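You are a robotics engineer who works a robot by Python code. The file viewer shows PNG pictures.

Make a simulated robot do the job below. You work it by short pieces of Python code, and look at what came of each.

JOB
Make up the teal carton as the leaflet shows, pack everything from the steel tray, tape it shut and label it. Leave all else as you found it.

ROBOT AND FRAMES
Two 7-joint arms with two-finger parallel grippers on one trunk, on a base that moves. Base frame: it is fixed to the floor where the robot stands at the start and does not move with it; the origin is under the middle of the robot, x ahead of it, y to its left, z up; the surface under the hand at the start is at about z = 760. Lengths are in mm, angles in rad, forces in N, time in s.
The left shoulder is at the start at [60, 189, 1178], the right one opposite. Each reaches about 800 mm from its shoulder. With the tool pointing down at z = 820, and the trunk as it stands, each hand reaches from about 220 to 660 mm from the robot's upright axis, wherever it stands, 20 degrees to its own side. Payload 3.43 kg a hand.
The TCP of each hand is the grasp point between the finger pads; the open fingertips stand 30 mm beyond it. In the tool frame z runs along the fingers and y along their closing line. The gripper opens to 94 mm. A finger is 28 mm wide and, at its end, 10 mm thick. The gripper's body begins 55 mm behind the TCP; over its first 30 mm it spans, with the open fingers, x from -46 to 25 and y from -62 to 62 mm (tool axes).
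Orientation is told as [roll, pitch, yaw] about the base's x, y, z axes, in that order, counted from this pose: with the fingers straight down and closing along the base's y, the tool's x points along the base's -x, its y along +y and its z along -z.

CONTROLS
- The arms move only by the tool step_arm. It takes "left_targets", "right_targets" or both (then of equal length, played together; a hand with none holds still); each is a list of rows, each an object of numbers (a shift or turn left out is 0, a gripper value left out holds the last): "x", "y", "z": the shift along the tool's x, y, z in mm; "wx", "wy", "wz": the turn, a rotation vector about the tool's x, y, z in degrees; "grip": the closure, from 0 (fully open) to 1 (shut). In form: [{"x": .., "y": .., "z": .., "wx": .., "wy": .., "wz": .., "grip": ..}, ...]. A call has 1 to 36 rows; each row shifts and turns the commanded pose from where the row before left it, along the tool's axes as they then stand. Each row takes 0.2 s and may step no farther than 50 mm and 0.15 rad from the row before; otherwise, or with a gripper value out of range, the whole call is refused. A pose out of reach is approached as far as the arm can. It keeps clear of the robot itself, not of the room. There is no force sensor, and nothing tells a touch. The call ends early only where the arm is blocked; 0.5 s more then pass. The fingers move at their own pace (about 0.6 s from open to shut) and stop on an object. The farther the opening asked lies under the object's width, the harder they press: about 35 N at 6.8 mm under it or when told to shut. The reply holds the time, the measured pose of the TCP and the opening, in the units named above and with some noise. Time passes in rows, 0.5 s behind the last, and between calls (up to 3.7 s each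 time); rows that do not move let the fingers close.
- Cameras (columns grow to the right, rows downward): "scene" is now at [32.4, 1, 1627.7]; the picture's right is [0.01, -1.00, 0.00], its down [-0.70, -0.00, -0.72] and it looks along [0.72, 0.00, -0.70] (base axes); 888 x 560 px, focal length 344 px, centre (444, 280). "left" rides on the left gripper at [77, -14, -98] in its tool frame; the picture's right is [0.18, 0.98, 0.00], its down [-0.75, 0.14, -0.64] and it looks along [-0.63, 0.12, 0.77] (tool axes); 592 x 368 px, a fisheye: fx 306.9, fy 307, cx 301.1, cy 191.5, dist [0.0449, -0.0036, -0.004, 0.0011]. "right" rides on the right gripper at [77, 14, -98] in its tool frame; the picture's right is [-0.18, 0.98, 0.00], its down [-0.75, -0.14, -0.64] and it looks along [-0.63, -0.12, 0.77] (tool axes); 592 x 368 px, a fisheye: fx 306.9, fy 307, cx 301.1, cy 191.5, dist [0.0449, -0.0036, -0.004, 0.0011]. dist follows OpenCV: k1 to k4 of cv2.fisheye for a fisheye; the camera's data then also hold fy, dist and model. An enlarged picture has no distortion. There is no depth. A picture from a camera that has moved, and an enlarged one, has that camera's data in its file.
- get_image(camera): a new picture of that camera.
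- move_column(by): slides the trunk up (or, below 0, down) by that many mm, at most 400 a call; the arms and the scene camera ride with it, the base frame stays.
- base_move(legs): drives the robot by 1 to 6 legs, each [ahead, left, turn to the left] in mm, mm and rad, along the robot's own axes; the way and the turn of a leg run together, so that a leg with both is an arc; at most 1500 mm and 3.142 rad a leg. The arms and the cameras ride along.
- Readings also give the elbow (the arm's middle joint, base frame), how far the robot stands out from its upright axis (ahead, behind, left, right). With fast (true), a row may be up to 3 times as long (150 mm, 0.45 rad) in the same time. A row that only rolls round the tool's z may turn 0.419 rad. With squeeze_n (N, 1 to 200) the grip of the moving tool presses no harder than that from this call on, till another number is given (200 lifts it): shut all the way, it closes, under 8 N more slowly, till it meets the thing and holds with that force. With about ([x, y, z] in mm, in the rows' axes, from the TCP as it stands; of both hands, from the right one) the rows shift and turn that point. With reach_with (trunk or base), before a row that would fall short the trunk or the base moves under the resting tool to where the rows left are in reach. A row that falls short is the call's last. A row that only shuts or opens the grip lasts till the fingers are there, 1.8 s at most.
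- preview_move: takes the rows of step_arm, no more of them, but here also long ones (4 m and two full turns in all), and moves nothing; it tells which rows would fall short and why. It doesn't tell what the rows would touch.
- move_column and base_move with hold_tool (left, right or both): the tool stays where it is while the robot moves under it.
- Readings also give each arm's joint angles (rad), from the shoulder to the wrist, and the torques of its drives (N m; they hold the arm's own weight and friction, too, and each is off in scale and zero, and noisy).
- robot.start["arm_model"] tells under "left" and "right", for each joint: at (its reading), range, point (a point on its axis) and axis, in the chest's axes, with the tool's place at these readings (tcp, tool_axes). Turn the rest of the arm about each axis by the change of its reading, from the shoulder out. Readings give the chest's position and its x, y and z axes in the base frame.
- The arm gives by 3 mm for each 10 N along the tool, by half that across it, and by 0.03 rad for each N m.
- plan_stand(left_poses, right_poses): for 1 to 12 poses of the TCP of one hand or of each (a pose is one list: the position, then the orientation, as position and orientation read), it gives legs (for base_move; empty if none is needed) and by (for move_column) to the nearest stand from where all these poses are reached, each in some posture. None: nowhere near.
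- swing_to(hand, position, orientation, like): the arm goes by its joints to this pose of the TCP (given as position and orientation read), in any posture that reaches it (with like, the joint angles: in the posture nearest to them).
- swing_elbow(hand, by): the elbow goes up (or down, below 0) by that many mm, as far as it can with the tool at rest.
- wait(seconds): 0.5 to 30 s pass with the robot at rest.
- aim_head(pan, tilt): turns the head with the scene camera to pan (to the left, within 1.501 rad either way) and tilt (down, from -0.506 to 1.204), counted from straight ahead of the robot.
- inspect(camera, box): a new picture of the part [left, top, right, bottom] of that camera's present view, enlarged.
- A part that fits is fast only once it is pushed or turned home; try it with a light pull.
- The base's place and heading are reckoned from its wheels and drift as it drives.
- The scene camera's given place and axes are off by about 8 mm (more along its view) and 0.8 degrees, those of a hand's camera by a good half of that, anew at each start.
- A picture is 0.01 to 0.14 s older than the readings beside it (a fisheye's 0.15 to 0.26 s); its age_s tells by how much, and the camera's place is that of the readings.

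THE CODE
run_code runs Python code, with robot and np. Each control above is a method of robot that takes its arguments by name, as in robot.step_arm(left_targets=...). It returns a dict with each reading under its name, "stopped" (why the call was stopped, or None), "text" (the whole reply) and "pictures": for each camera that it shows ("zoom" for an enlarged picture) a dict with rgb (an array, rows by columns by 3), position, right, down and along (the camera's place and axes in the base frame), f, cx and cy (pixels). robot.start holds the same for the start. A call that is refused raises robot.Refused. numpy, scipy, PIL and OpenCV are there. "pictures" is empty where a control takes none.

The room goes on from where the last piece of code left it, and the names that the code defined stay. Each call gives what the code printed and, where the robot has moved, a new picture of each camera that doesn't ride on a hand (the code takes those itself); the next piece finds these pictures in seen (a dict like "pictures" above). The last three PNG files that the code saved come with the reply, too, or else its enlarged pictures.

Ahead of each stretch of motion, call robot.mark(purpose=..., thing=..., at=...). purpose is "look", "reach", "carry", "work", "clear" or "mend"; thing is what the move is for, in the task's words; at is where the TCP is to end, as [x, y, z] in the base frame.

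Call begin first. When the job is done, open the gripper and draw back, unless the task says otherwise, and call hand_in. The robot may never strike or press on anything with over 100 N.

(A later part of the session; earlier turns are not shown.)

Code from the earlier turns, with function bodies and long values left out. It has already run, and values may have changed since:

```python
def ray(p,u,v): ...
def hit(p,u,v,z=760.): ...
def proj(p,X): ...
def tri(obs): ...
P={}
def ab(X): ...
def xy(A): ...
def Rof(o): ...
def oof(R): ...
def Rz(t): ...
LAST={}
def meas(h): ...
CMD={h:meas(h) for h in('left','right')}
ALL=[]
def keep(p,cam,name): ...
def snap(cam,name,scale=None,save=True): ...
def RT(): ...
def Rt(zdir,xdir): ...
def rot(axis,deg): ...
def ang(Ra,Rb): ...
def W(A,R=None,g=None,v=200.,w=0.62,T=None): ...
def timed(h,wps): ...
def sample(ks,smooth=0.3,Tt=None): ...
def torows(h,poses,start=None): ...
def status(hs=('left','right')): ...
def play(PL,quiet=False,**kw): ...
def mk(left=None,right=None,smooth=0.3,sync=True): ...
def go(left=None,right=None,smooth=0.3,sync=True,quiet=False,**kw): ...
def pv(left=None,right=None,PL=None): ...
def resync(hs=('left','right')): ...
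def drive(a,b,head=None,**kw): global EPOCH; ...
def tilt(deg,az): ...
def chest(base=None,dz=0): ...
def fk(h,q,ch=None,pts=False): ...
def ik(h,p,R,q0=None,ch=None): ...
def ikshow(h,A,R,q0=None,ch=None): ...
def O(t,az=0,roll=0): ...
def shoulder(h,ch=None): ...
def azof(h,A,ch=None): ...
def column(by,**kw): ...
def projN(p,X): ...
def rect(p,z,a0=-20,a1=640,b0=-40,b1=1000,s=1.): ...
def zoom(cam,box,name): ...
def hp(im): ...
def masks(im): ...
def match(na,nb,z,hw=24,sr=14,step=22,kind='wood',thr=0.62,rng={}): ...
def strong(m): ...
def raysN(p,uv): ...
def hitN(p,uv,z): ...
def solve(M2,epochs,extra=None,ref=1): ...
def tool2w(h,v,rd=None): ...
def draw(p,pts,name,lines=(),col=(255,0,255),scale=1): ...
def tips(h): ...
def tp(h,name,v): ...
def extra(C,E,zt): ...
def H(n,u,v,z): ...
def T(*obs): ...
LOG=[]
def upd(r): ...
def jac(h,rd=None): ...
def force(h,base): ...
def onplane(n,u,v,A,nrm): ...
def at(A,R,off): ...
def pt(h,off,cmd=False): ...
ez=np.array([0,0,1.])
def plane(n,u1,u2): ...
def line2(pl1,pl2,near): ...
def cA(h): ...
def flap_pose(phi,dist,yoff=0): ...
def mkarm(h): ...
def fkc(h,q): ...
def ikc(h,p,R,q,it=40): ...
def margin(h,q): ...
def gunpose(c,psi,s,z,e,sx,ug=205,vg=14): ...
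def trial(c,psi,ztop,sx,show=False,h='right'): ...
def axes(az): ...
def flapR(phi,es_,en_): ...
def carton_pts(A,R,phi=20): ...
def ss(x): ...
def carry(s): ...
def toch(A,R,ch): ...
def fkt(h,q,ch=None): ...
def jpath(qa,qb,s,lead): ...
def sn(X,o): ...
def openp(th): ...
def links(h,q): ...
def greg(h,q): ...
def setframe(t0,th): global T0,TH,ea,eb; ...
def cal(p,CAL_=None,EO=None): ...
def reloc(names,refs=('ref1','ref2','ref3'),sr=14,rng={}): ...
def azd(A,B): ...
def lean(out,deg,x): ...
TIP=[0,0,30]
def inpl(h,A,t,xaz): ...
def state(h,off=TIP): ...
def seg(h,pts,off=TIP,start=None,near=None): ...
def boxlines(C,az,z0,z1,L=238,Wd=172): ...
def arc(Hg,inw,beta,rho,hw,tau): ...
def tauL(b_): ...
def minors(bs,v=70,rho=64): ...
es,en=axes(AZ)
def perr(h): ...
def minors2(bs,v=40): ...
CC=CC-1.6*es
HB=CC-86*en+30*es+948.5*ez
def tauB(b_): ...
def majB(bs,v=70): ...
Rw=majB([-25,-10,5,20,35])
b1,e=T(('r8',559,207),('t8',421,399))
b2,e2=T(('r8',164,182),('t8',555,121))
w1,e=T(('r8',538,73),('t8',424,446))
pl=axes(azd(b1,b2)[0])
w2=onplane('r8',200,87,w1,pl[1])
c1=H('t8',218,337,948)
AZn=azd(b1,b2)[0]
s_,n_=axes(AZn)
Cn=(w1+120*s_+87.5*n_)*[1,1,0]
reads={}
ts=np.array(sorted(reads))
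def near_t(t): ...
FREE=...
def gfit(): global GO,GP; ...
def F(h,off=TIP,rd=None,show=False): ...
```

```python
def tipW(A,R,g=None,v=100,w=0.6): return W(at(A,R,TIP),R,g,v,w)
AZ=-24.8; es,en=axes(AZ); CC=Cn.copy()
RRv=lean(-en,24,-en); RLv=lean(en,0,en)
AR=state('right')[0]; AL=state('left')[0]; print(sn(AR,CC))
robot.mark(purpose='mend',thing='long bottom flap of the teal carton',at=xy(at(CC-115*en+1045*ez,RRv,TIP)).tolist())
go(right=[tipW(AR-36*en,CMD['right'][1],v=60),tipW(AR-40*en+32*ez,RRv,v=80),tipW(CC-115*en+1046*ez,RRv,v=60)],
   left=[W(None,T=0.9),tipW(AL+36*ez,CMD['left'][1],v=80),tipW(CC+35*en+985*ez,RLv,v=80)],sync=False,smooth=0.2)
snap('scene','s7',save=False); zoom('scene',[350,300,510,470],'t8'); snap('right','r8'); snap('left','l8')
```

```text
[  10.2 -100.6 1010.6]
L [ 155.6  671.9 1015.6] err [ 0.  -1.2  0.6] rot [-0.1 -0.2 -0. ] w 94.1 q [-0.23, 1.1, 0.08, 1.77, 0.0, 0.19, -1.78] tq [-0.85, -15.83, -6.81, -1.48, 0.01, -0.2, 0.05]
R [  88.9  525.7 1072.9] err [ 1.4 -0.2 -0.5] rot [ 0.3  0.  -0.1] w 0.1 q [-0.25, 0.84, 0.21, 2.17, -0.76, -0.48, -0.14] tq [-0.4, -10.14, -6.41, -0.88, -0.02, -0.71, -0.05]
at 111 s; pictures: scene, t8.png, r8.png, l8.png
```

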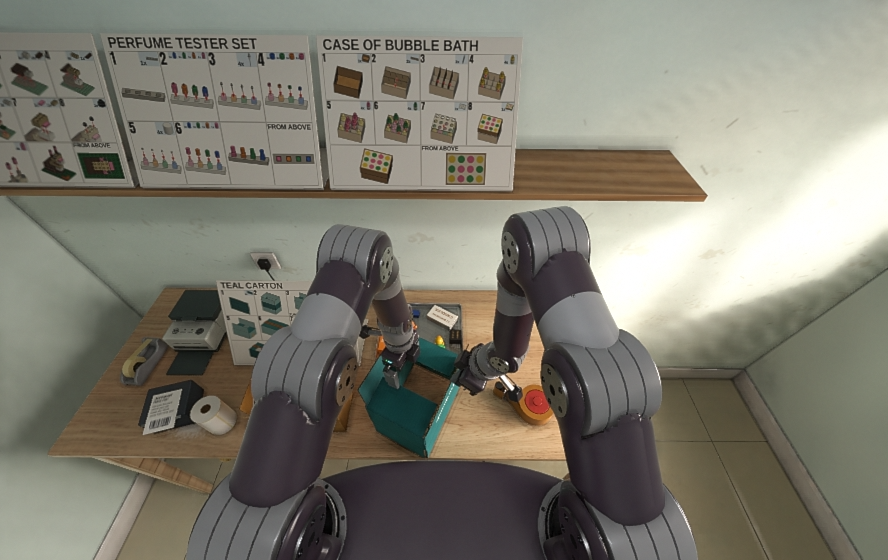

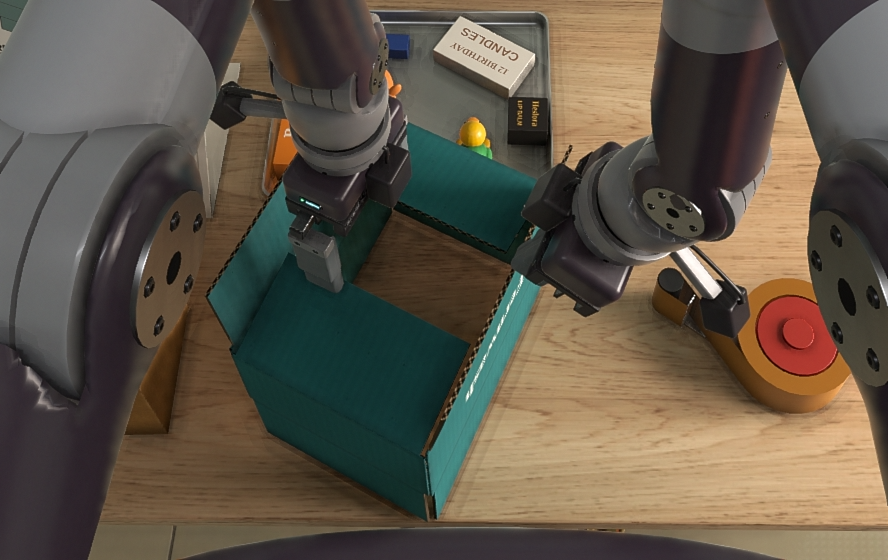

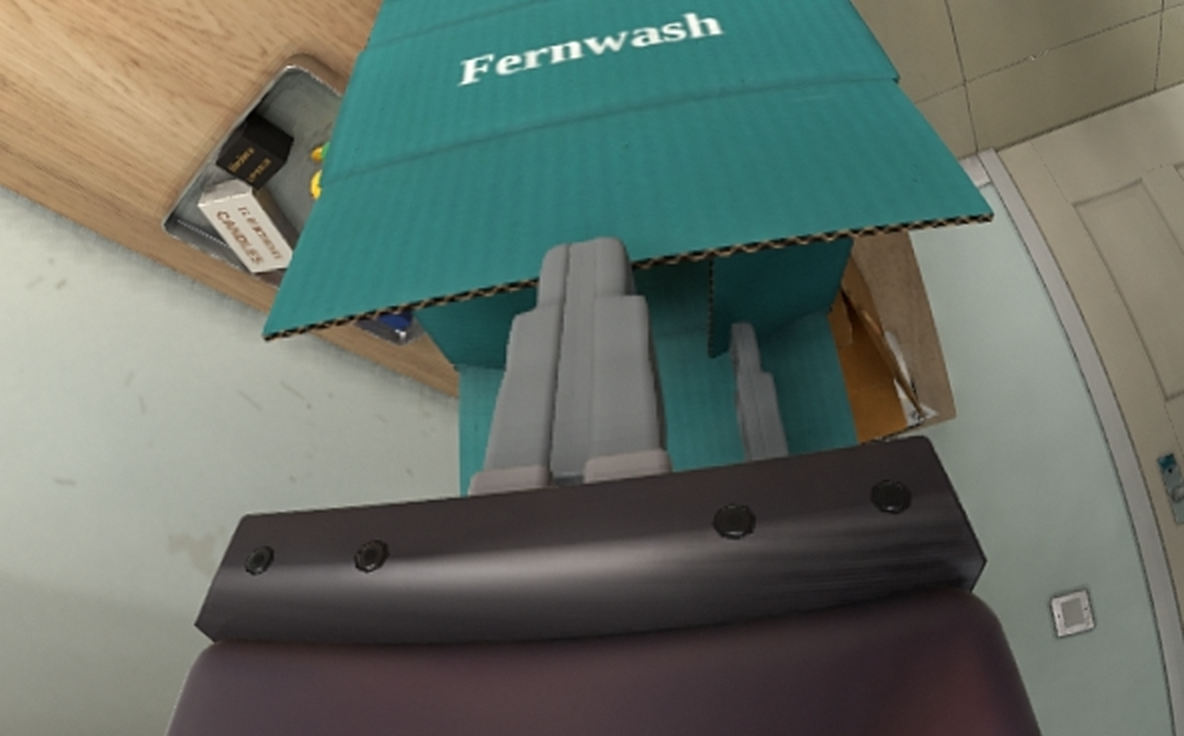

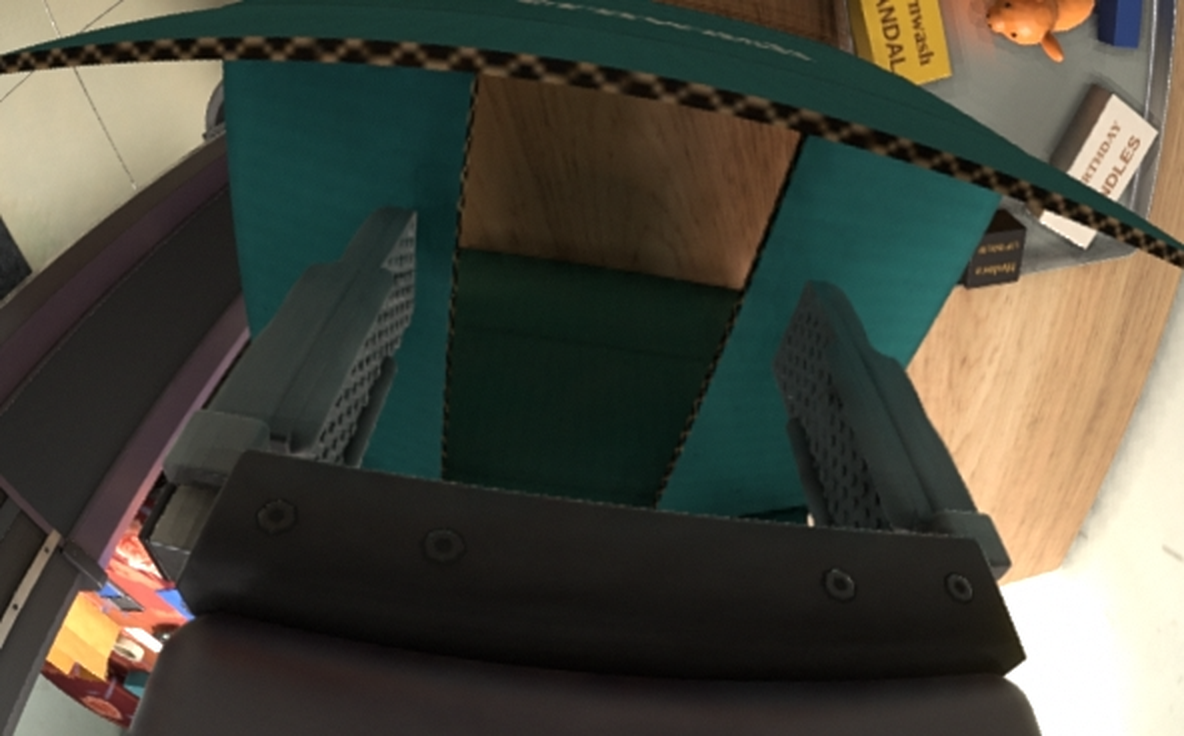

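```python
b1,e=T(('r8',496,109),('t8',434,429)); b2,e2=T(('r8',131.5,168),('t8',570,146)); print('Bf',b1,e,sn(b1,CC),b2,e2,sn(b2,CC),azd(b1,b2))
w1,e=T(('r8',449,40),('t8',426,456)); print('Bwall near',w1,e,sn(w1,CC))
w2=onplane('r8',160,92,w1,en); print(w2,sn(w2,CC))
print('foot',sn(H('t8',436,520,761),CC),'C',sn(H('t8',231,349,949),CC),sn(H('t8',207,295,1034),CC))
print('Dedge',azd(H('l8',222,238,970),H('l8',238,39,970)),'Aedge',azd(H('l8',329,253,968),H('l8',402,69,968)),sn(H('l8',230,140,970),CC),sn(H('l8',365,160,968),CC))
print('lip balm',H('t8',508,97,797),'was',H('ref2',488,102,797))
```

```text
Bf [ -12.7  603.2 1026.3] [0.4, 0.4] [-123.4  -99.  1026.3] [ 205.   501.4 1027.7] [0.2, 0.2] [ 116.9 -100.2 1027.7] (-25.1, 240.3)
Bwall near [ -7.6 611.2 947.2] [0.6, 0.6] [-122.1  -89.7  947.2]
[209.4 510.9 946. ] [116.9 -89.7 946. ]
foot [-118.4  -89.9  761. ] C [-116.2   82.9  949. ] [-112.1   89.6 1034. ]
Dedge (64.2, 139.3) Aedge (64.4, 143.4) [-39.2  18.4 970. ] [ 38.5  18.4 968. ]
lip balm [400.4 544.9 797. ] was [402.5 537.2 797. ]
at 111 s; pictures: none, as the robot has not moved
```

```python
CC=CC-2*es-2.5*en; 
robot.mark(purpose='work',thing='bottom flaps of the teal carton',at=xy(at(CC-97*en+1027*ez,RRv,TIP)).tolist())
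go(left=[tipW(CC+37*en+965*ez,RLv,v=60),tipW(CC+37*en+936*ez,RLv,v=50)],right=[tipW(CC-98*en+1036*ez,RRv,v=30),tipW(CC-97*en+1026.5*ez,RRv,v=20)],smooth=0.15)
print(F('left'),F('right'))
snap('right','r8',save=False); zoom('right',[230,80,350,180],'a'); zoom('scene',[350,300,510,470],'t8')
```

```text
L [152.6 672.3 967.3] err [-0.9 -1.2  1.3] rot [ 0.  -0.1 -0.1] w 94.1 q [-0.23, 1.24, 0.1, 1.66, -0.01, 0.14, -1.77] tq [-1.21, -14.78, -5.85, -1.08, 0.03, 0.13, 0.08]
R [  90.9  539.2 1059.4] err [-1.3 -1.6  5.5] rot [ 0.4 -0.1 -0.1] w 0.1 q [-0.29, 0.89, 0.22, 2.12, -0.73, -0.49, -0.14] tq [-0.83, -6.21, -3.86, -0.81, 0.04, 0.48, -0.06]
[ 1.5  0.9 -0.7] [-0.9 -1.2 14. ]
at 112 s; pictures: scene, a.png, t8.png
```

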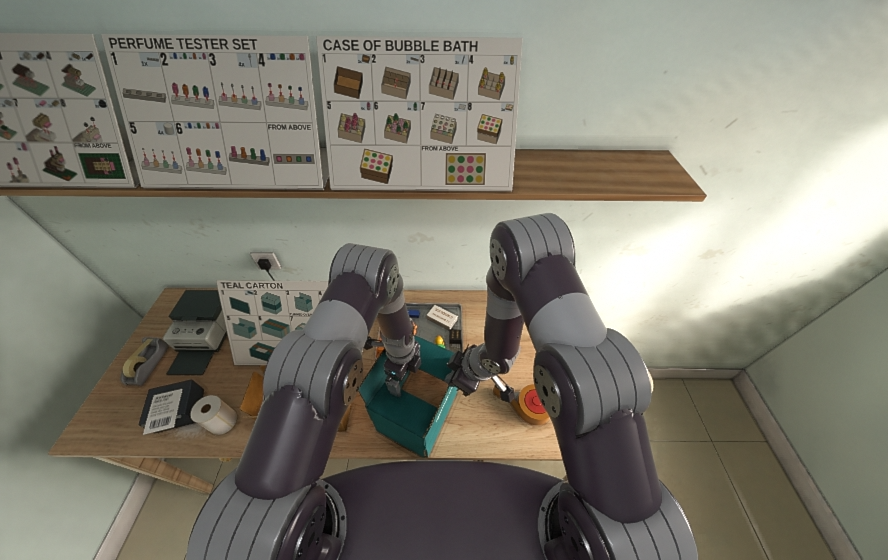

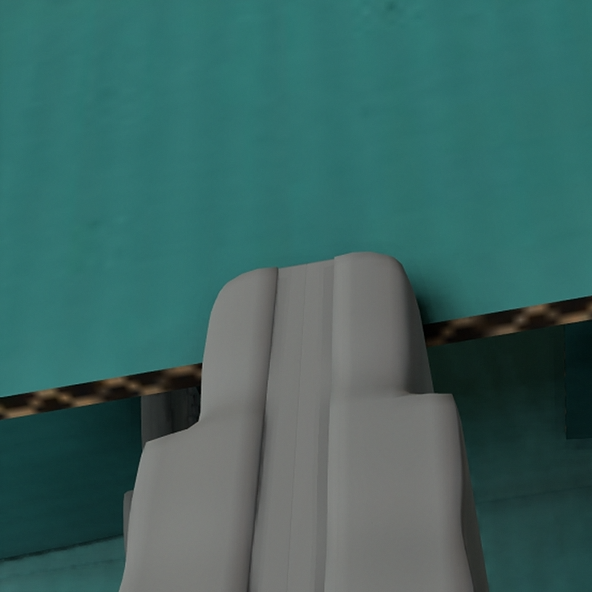

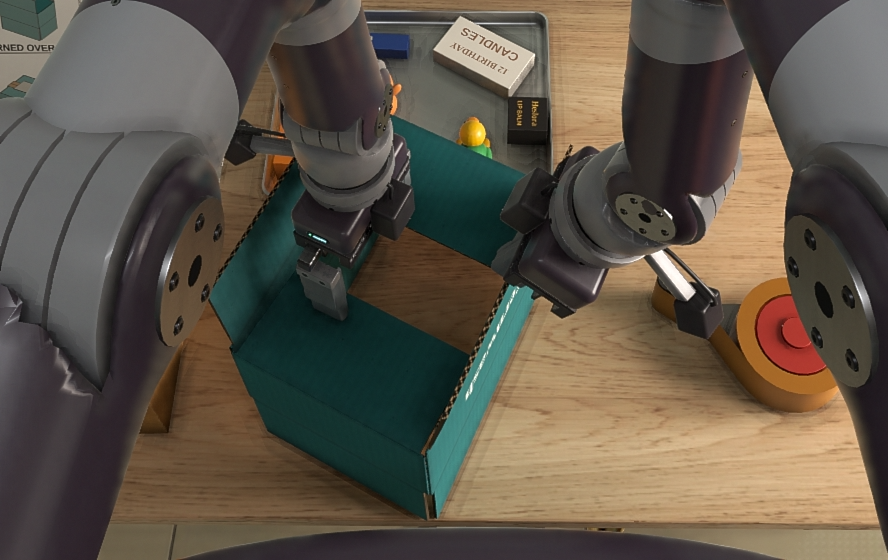

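```python
HB=CC-86*en+947.5*ez
def edge(Hg,inw,b_,Rr): return Hg+Rr*(np.sin(np.radians(b_))*inw+np.cos(np.radians(b_))*ez)
Rw=[tipW(edge(HB,en,b_,Rr),lean(-en,t,-en),v=50) for b_,Rr,t in[(-4,81.5,24),(5,81.5,24),(14,81.5,25),(23,82,26),(32,83,28)]]
go(right=Rw,smooth=0.15); print(F('left'),F('right'))
snap('right','r8'); zoom('scene',[350,300,510,470],'t8'); snap('left','l8')
```

```text
R [ 114.8  589.6 1049.1] err [0.4 0.7 4.7] rot [ 0.3 -0.4 -0.1] w 0.1 q [-0.39, 0.97, 0.19, 2.0, -0.72, -0.51, -0.03] tq [-0.12, -7.41, -3.75, -0.1, 0.16, 1.44, -0.07]
[-0.9 -1.6 -0.4] [ 0.4  4.3 10.3]
at 114 s; pictures: scene, r8.png, t8.png, l8.png
```

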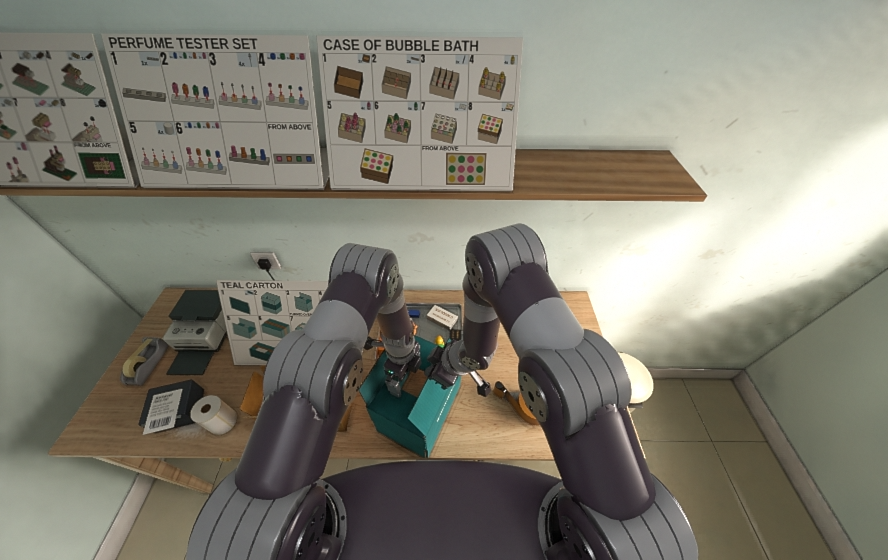

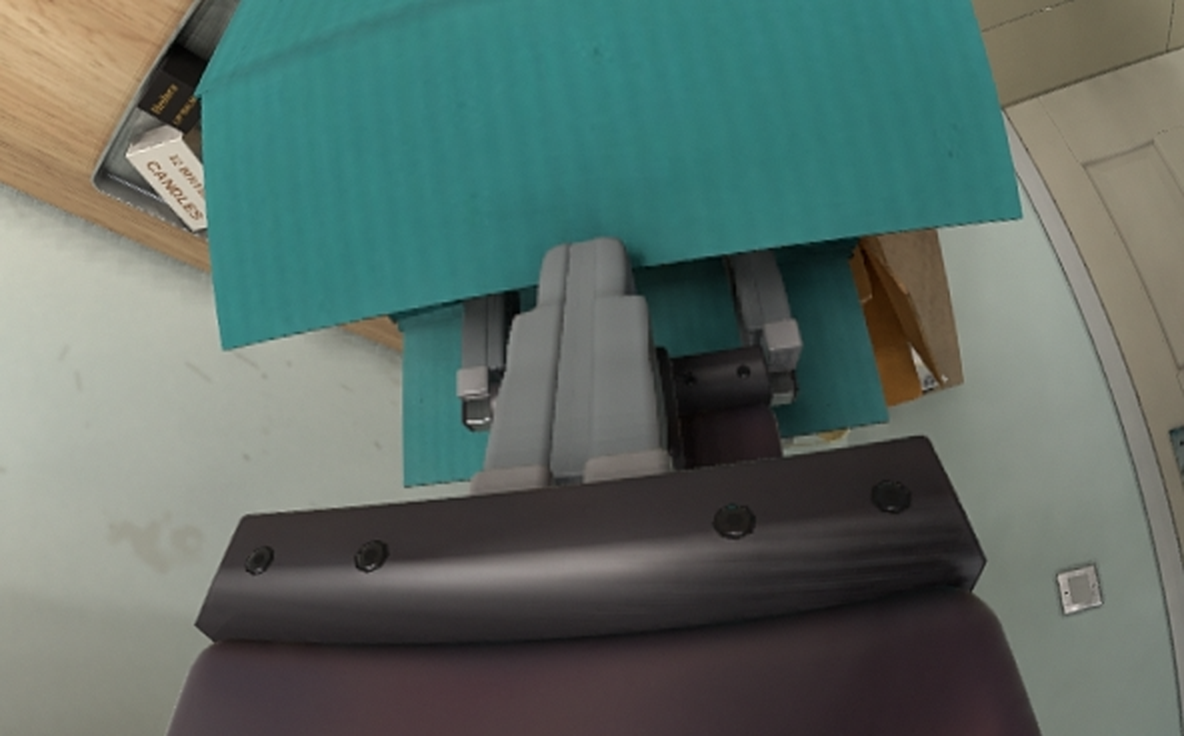

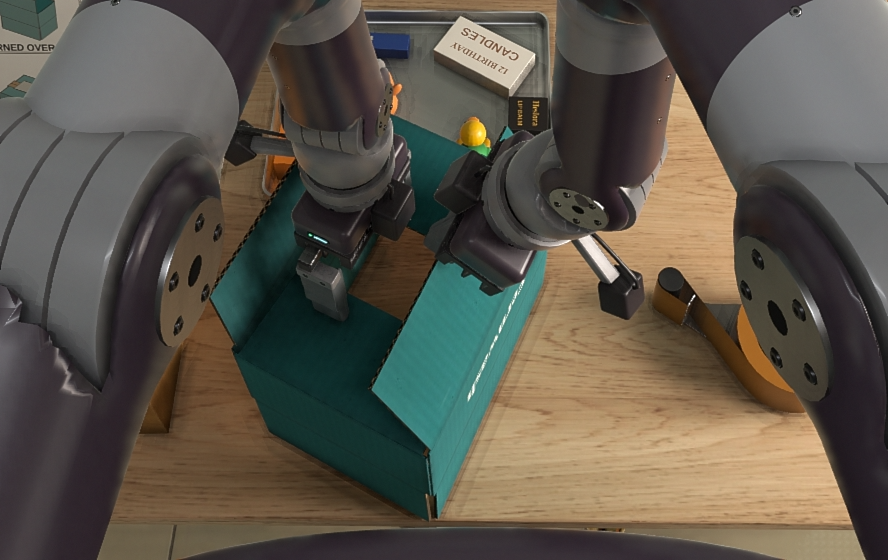

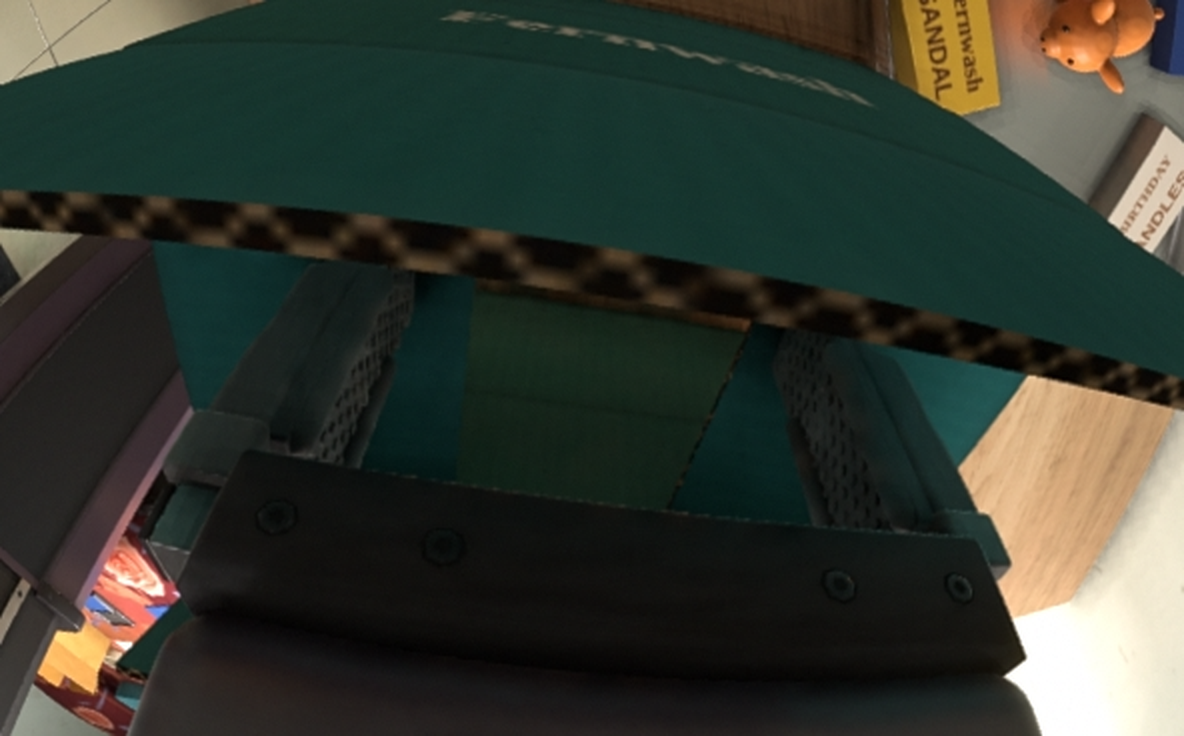

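```python
Rw=[tipW(edge(HB,en,41,86),lean(-en,31,-en),v=50)]+[tipW(arc(HB,en,b_,rho,14,t),lean(-en,t,-en),v=60) for b_,rho,t in[(52,83,33),(62,78,35),(73,72,36),(83,67,36),(90,64,36)]]
robot.mark(purpose='work',thing='long bottom flap of the teal carton',at=Rw[-1]['p'].tolist())
go(right=Rw,smooth=0.15); print(F('left'),F('right'),sn(pt('right',[14,0,30]),CC))
snap('right','r8'); zoom('scene',[350,300,510,470],'t8')
```

```text
R [123.6 605.  985.3] err [2.2 1.1 3.6] rot [ 0.2 -0.2  0.1] w 0.1 q [-0.37, 1.2, 0.24, 1.8, -0.68, -0.71, -0.11] tq [-0.44, -9.31, -4.51, -0.04, 0.09, 0.56, -0.07]
[-1.4 -1.4  0.4] [0.8 2.5 6.1] [  1.6 -31.3 952.8]
at 116 s; pictures: scene, r8.png, t8.png
```

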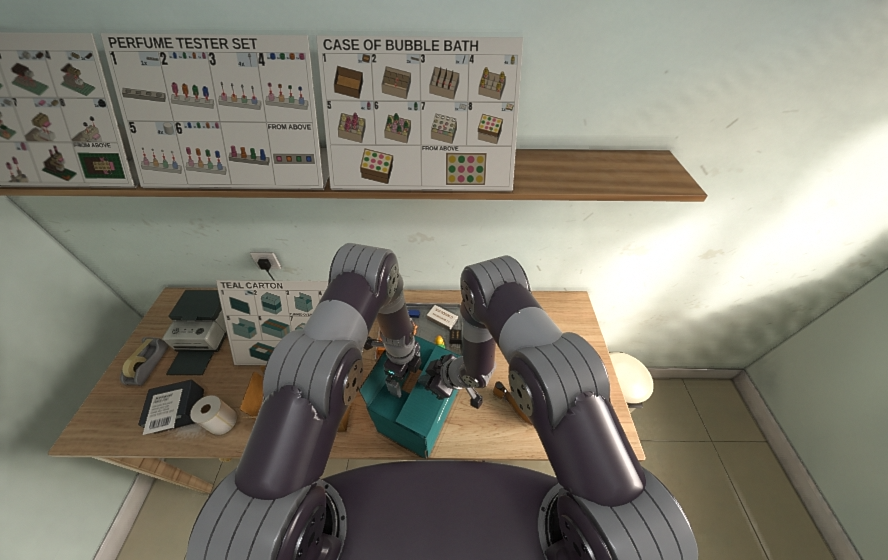

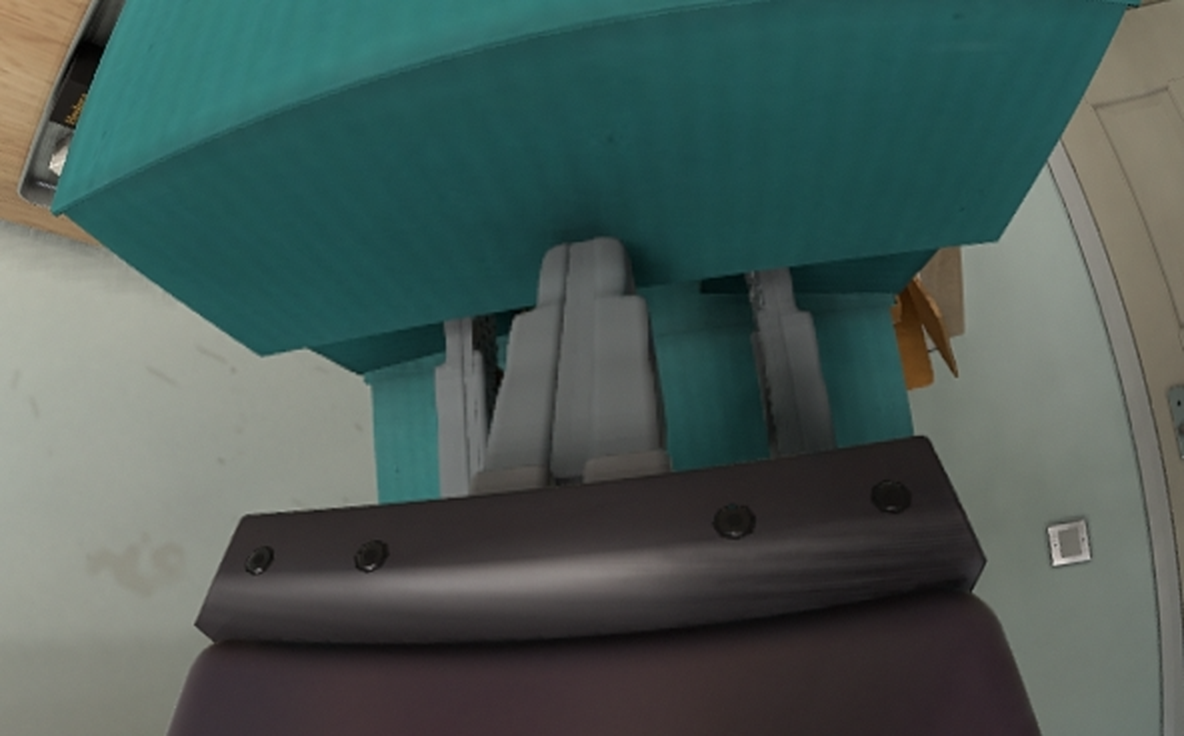

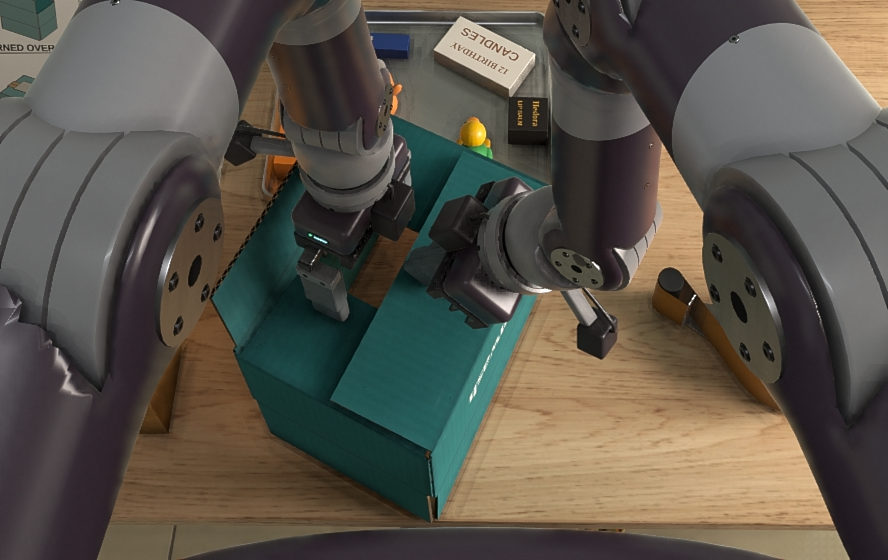

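```python
KL=[14,15,30]
HC=CC+86*en-85*es+948.5*ez
Lw=seg('left',[(CC+45*en+1000*ez,0,AZ+90,0.2,110),(CC+65*en-25*es+1050*ez,6,AZ+130,0.68,130),(CC+92*en-72*es+1048*ez,18,AZ+180,0.68,130)])
RLc=lean(-es,18,-es); Lw+=[W(at(HC+21*en+73*ez,RLc,KL),RLc,v=60)]
robot.mark(purpose='reach',thing='long bottom flap of the teal carton',at=Lw[-1]['p'].tolist())
Rw=[W(cA('right')-2.5*ez,v=10)]
pv(Lw,Rw); go(Lw,Rw,sync=False); print(F('right'))
snap('right','r8'); zoom('scene',[350,300,510,470],'t8'); snap('left','l8')
```

```text
rows 20 every row is in reach
L [ 102.7  757.3 1055.6] err [-0.3 -0.1  1.2] rot [ 0.3 -0.   0.1] w 31.2 q [0.09, 0.81, 0.33, 2.14, -0.35, -0.45, -0.18] tq [-0.96, -12.76, -5.6, -0.46, 0.1, -0.39, 0.01]
R [122.7 604.9 981.9] err [1.4 1.  2.7] rot [0.1 0.  0.1] w 0.1 q [-0.37, 1.21, 0.24, 1.79, -0.68, -0.7, -0.11] tq [-0.61, -9.62, -5.49, -0.68, 0.01, -0.02, 0.02]
[0.  0.4 5.2]
at 120 s; pictures: scene, r8.png, t8.png, l8.png
```

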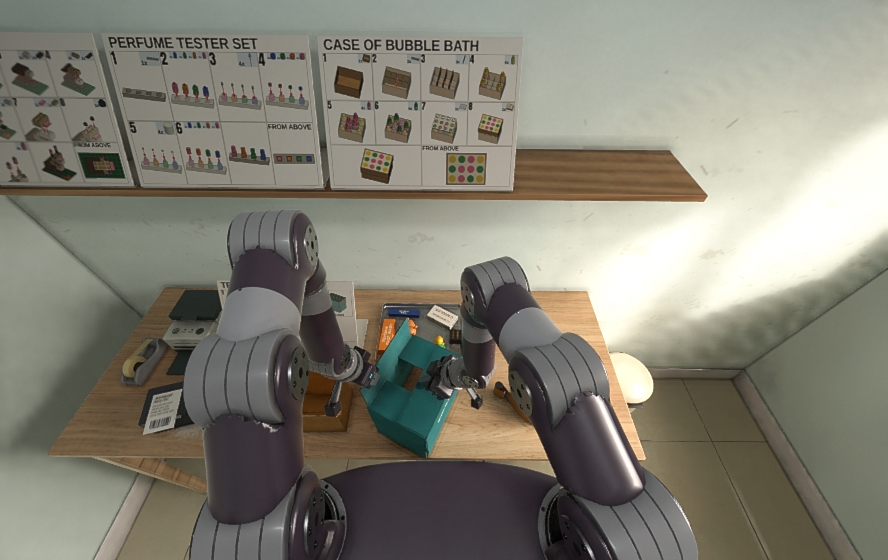

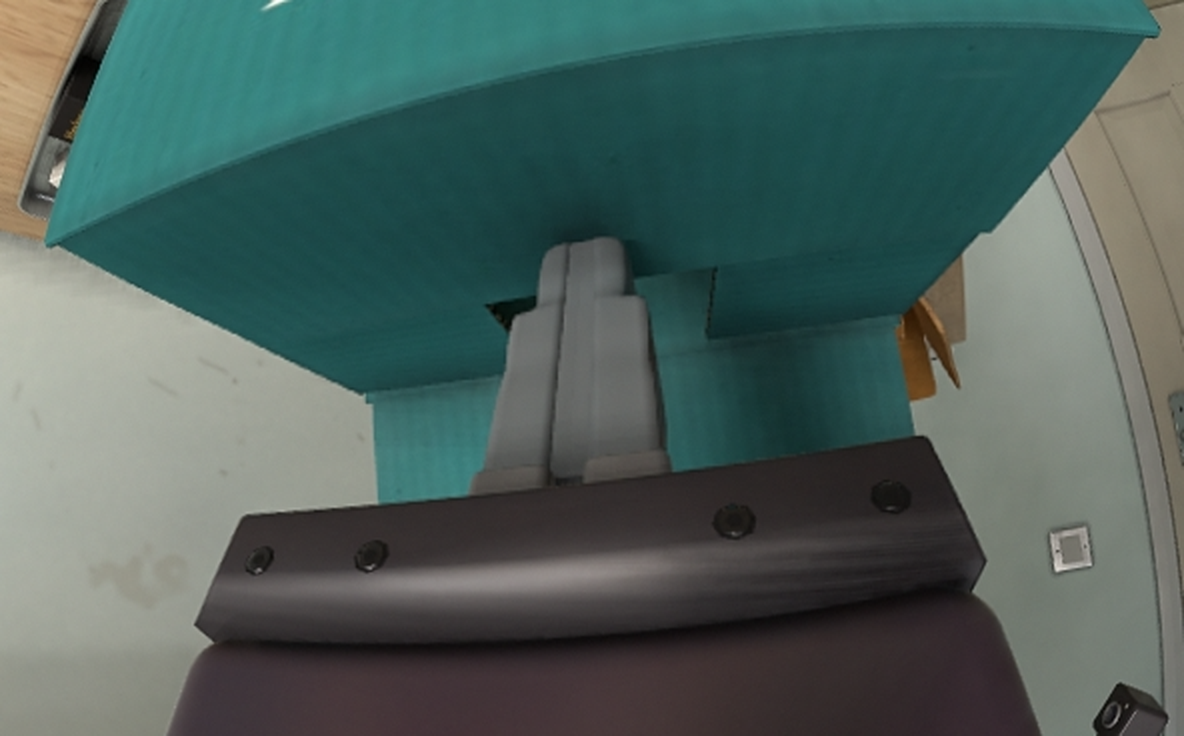

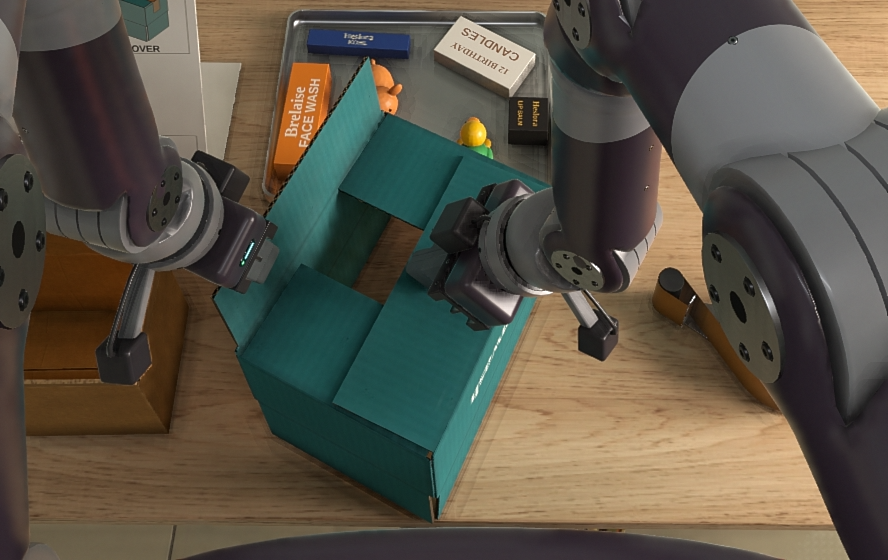

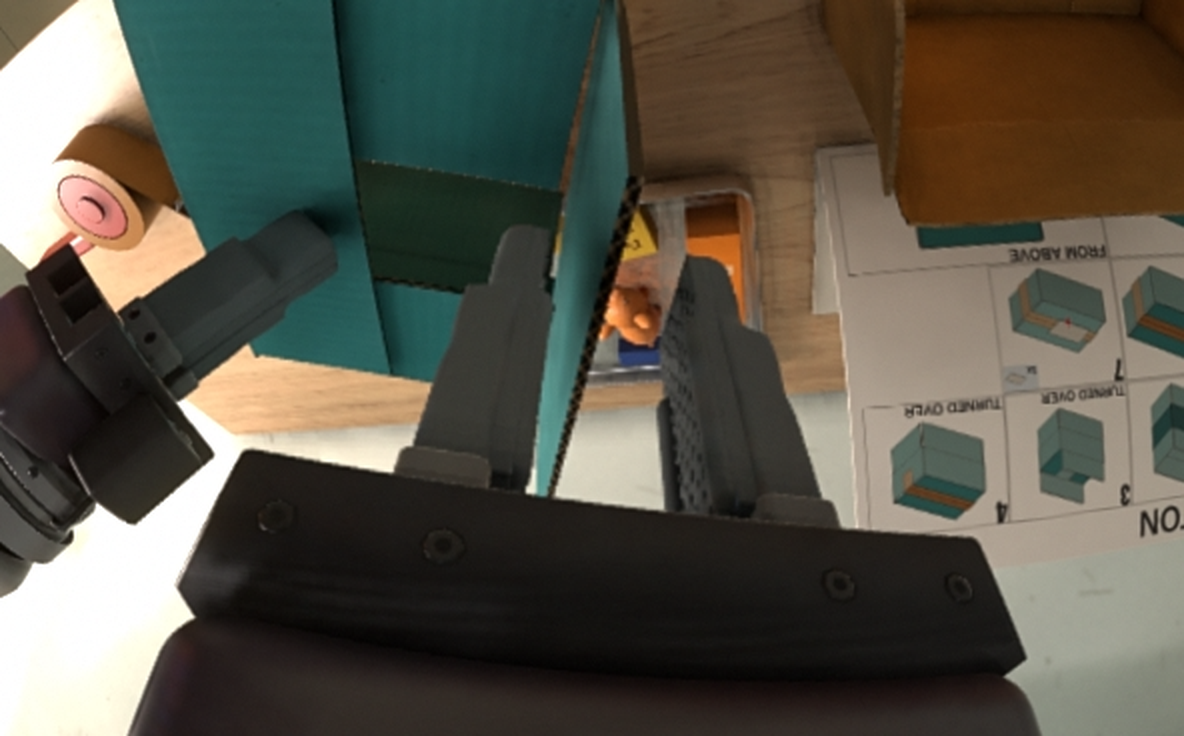

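```python
HC=HC-2*en
def majC(bs,v=60): return [W(at(arc(HC,-en,b_,rho,0,0),RLc,KL),RLc,v=v) for b_,rho in bs]
Lw=majC([(-4,71),(8,71),(20,71),(32,71)])
robot.mark(purpose='work',thing='long bottom flap of the teal carton',at=majC([(90,70)])[0]['p'].tolist())
go(Lw,[W(cA('right')-2.5*ez,v=10)],sync=False,smooth=0.15); print(F('left'),F('right'),pt('right',[14,0,30]))
snap('right','r8',save=False); zoom('scene',[350,300,510,470],'t8'); snap('left','l8')
```

```text
L [  79.6  702.7 1042.5] err [ 1.4 -0.9  0. ] rot [ 0.7 -0.3 -0.1] w 31.5 q [-0.13, 0.82, 0.4, 2.16, -0.15, -0.55, -0.16] tq [-1.68, -11.2, -4.01, 1.07, -0.49, 0.06, 0.16]
R [121.9 602.8 982.3] err [ 0.5 -1.1  5.6] rot [-0.1 -0.   0.1] w 0.1 q [-0.37, 1.21, 0.24, 1.79, -0.68, -0.7, -0.12] tq [-1.57, -9.03, -4.86, -0.71, -0.13, 0.18, -0.03]
[3.1 3.6 1.4] [ 0.2 -1.4  8.3] [124.5 608.5 949.8]
at 122 s; pictures: scene, t8.png, l8.png
```

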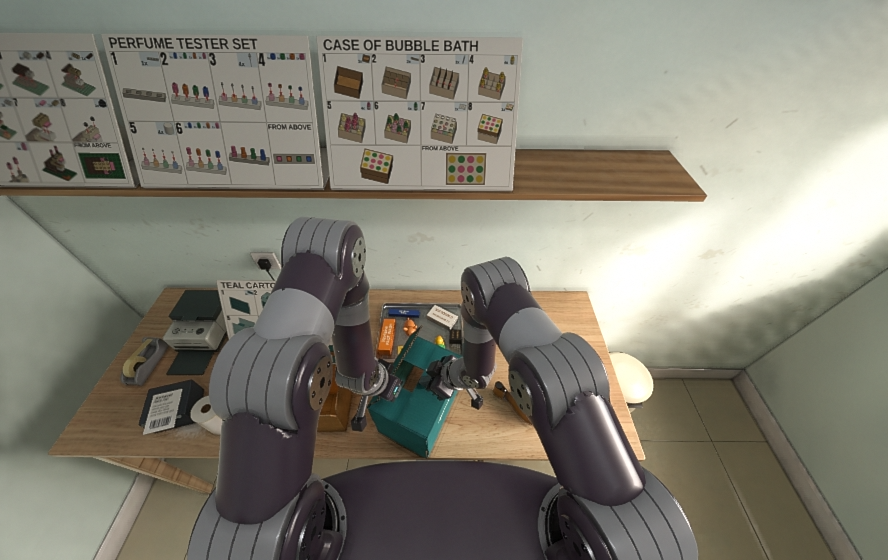

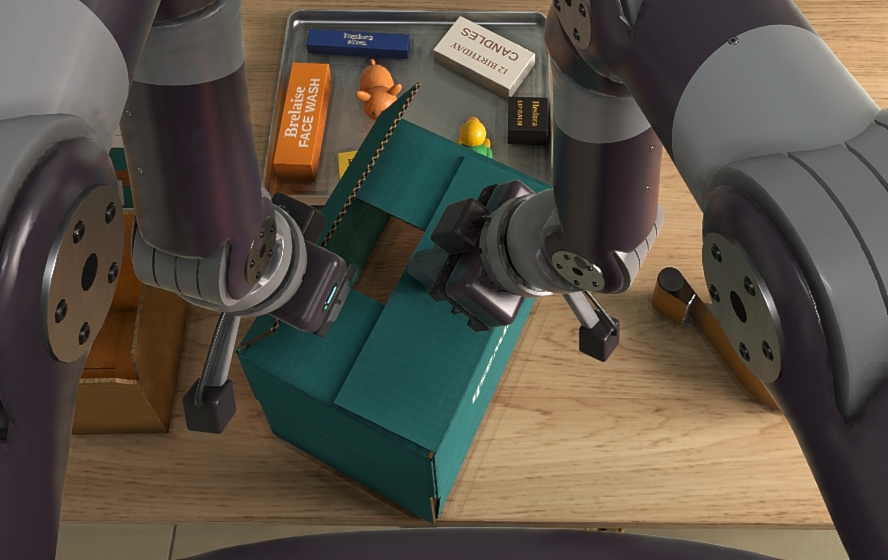

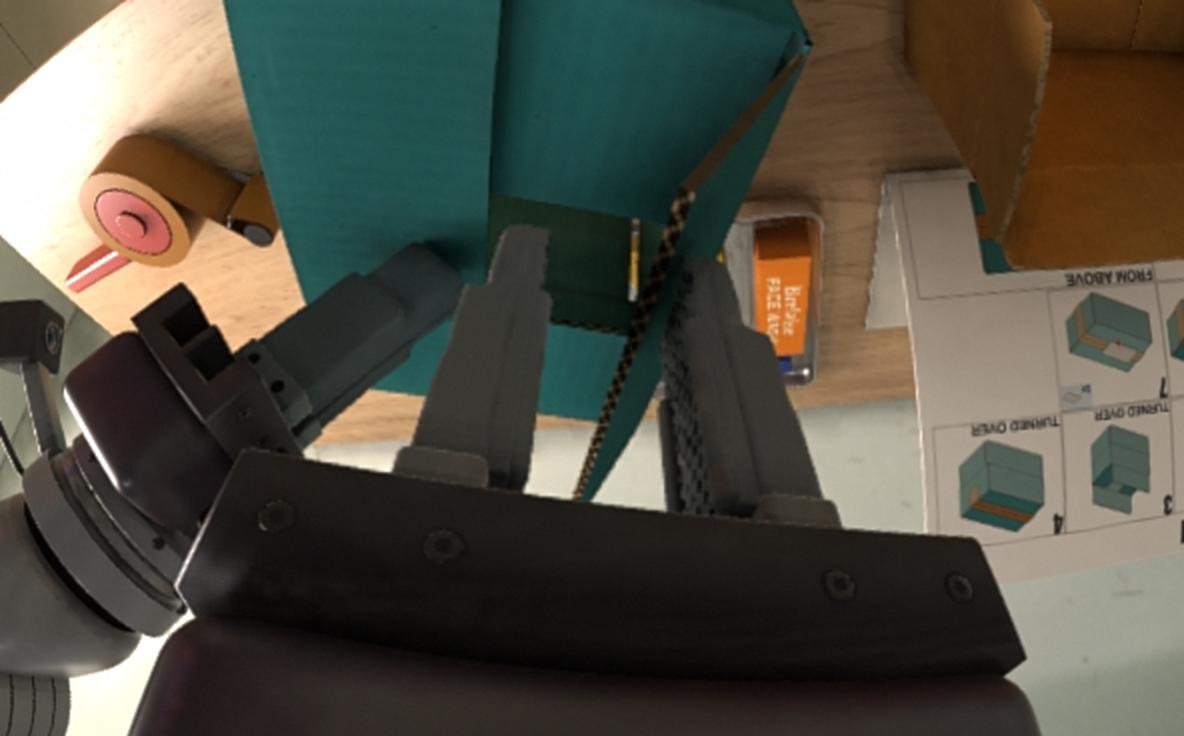

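```python
Lw=majC([(45,71),(58,71),(70,71),(81,71),(90,70)]); Lw+=[W(ab(Lw[-1]['p'])-3.5*ez,v=15)]
go(Lw,smooth=0.15); print(F('left'),F('right'),pt('left',KL))
snap('right','r8'); zoom('scene',[350,300,510,470],'t8'); snap('left','l8')
```

```text
L [ 64.  670.  980.8] err [-0.1 -2.9  1.2] rot [ 0.2 -0.3 -0. ] w 30.3 q [-0.26, 1.02, 0.46, 2.0, -0.08, -0.66, -0.11] tq [0.15, -10.0, -2.81, 1.17, 0.19, 0.18, 0.09]
[ 1.  -1.3  5.9] [0.8 3.1 9.4] [ 66.8 685.4 948. ]
at 124 s; pictures: scene, r8.png, t8.png, l8.png
```

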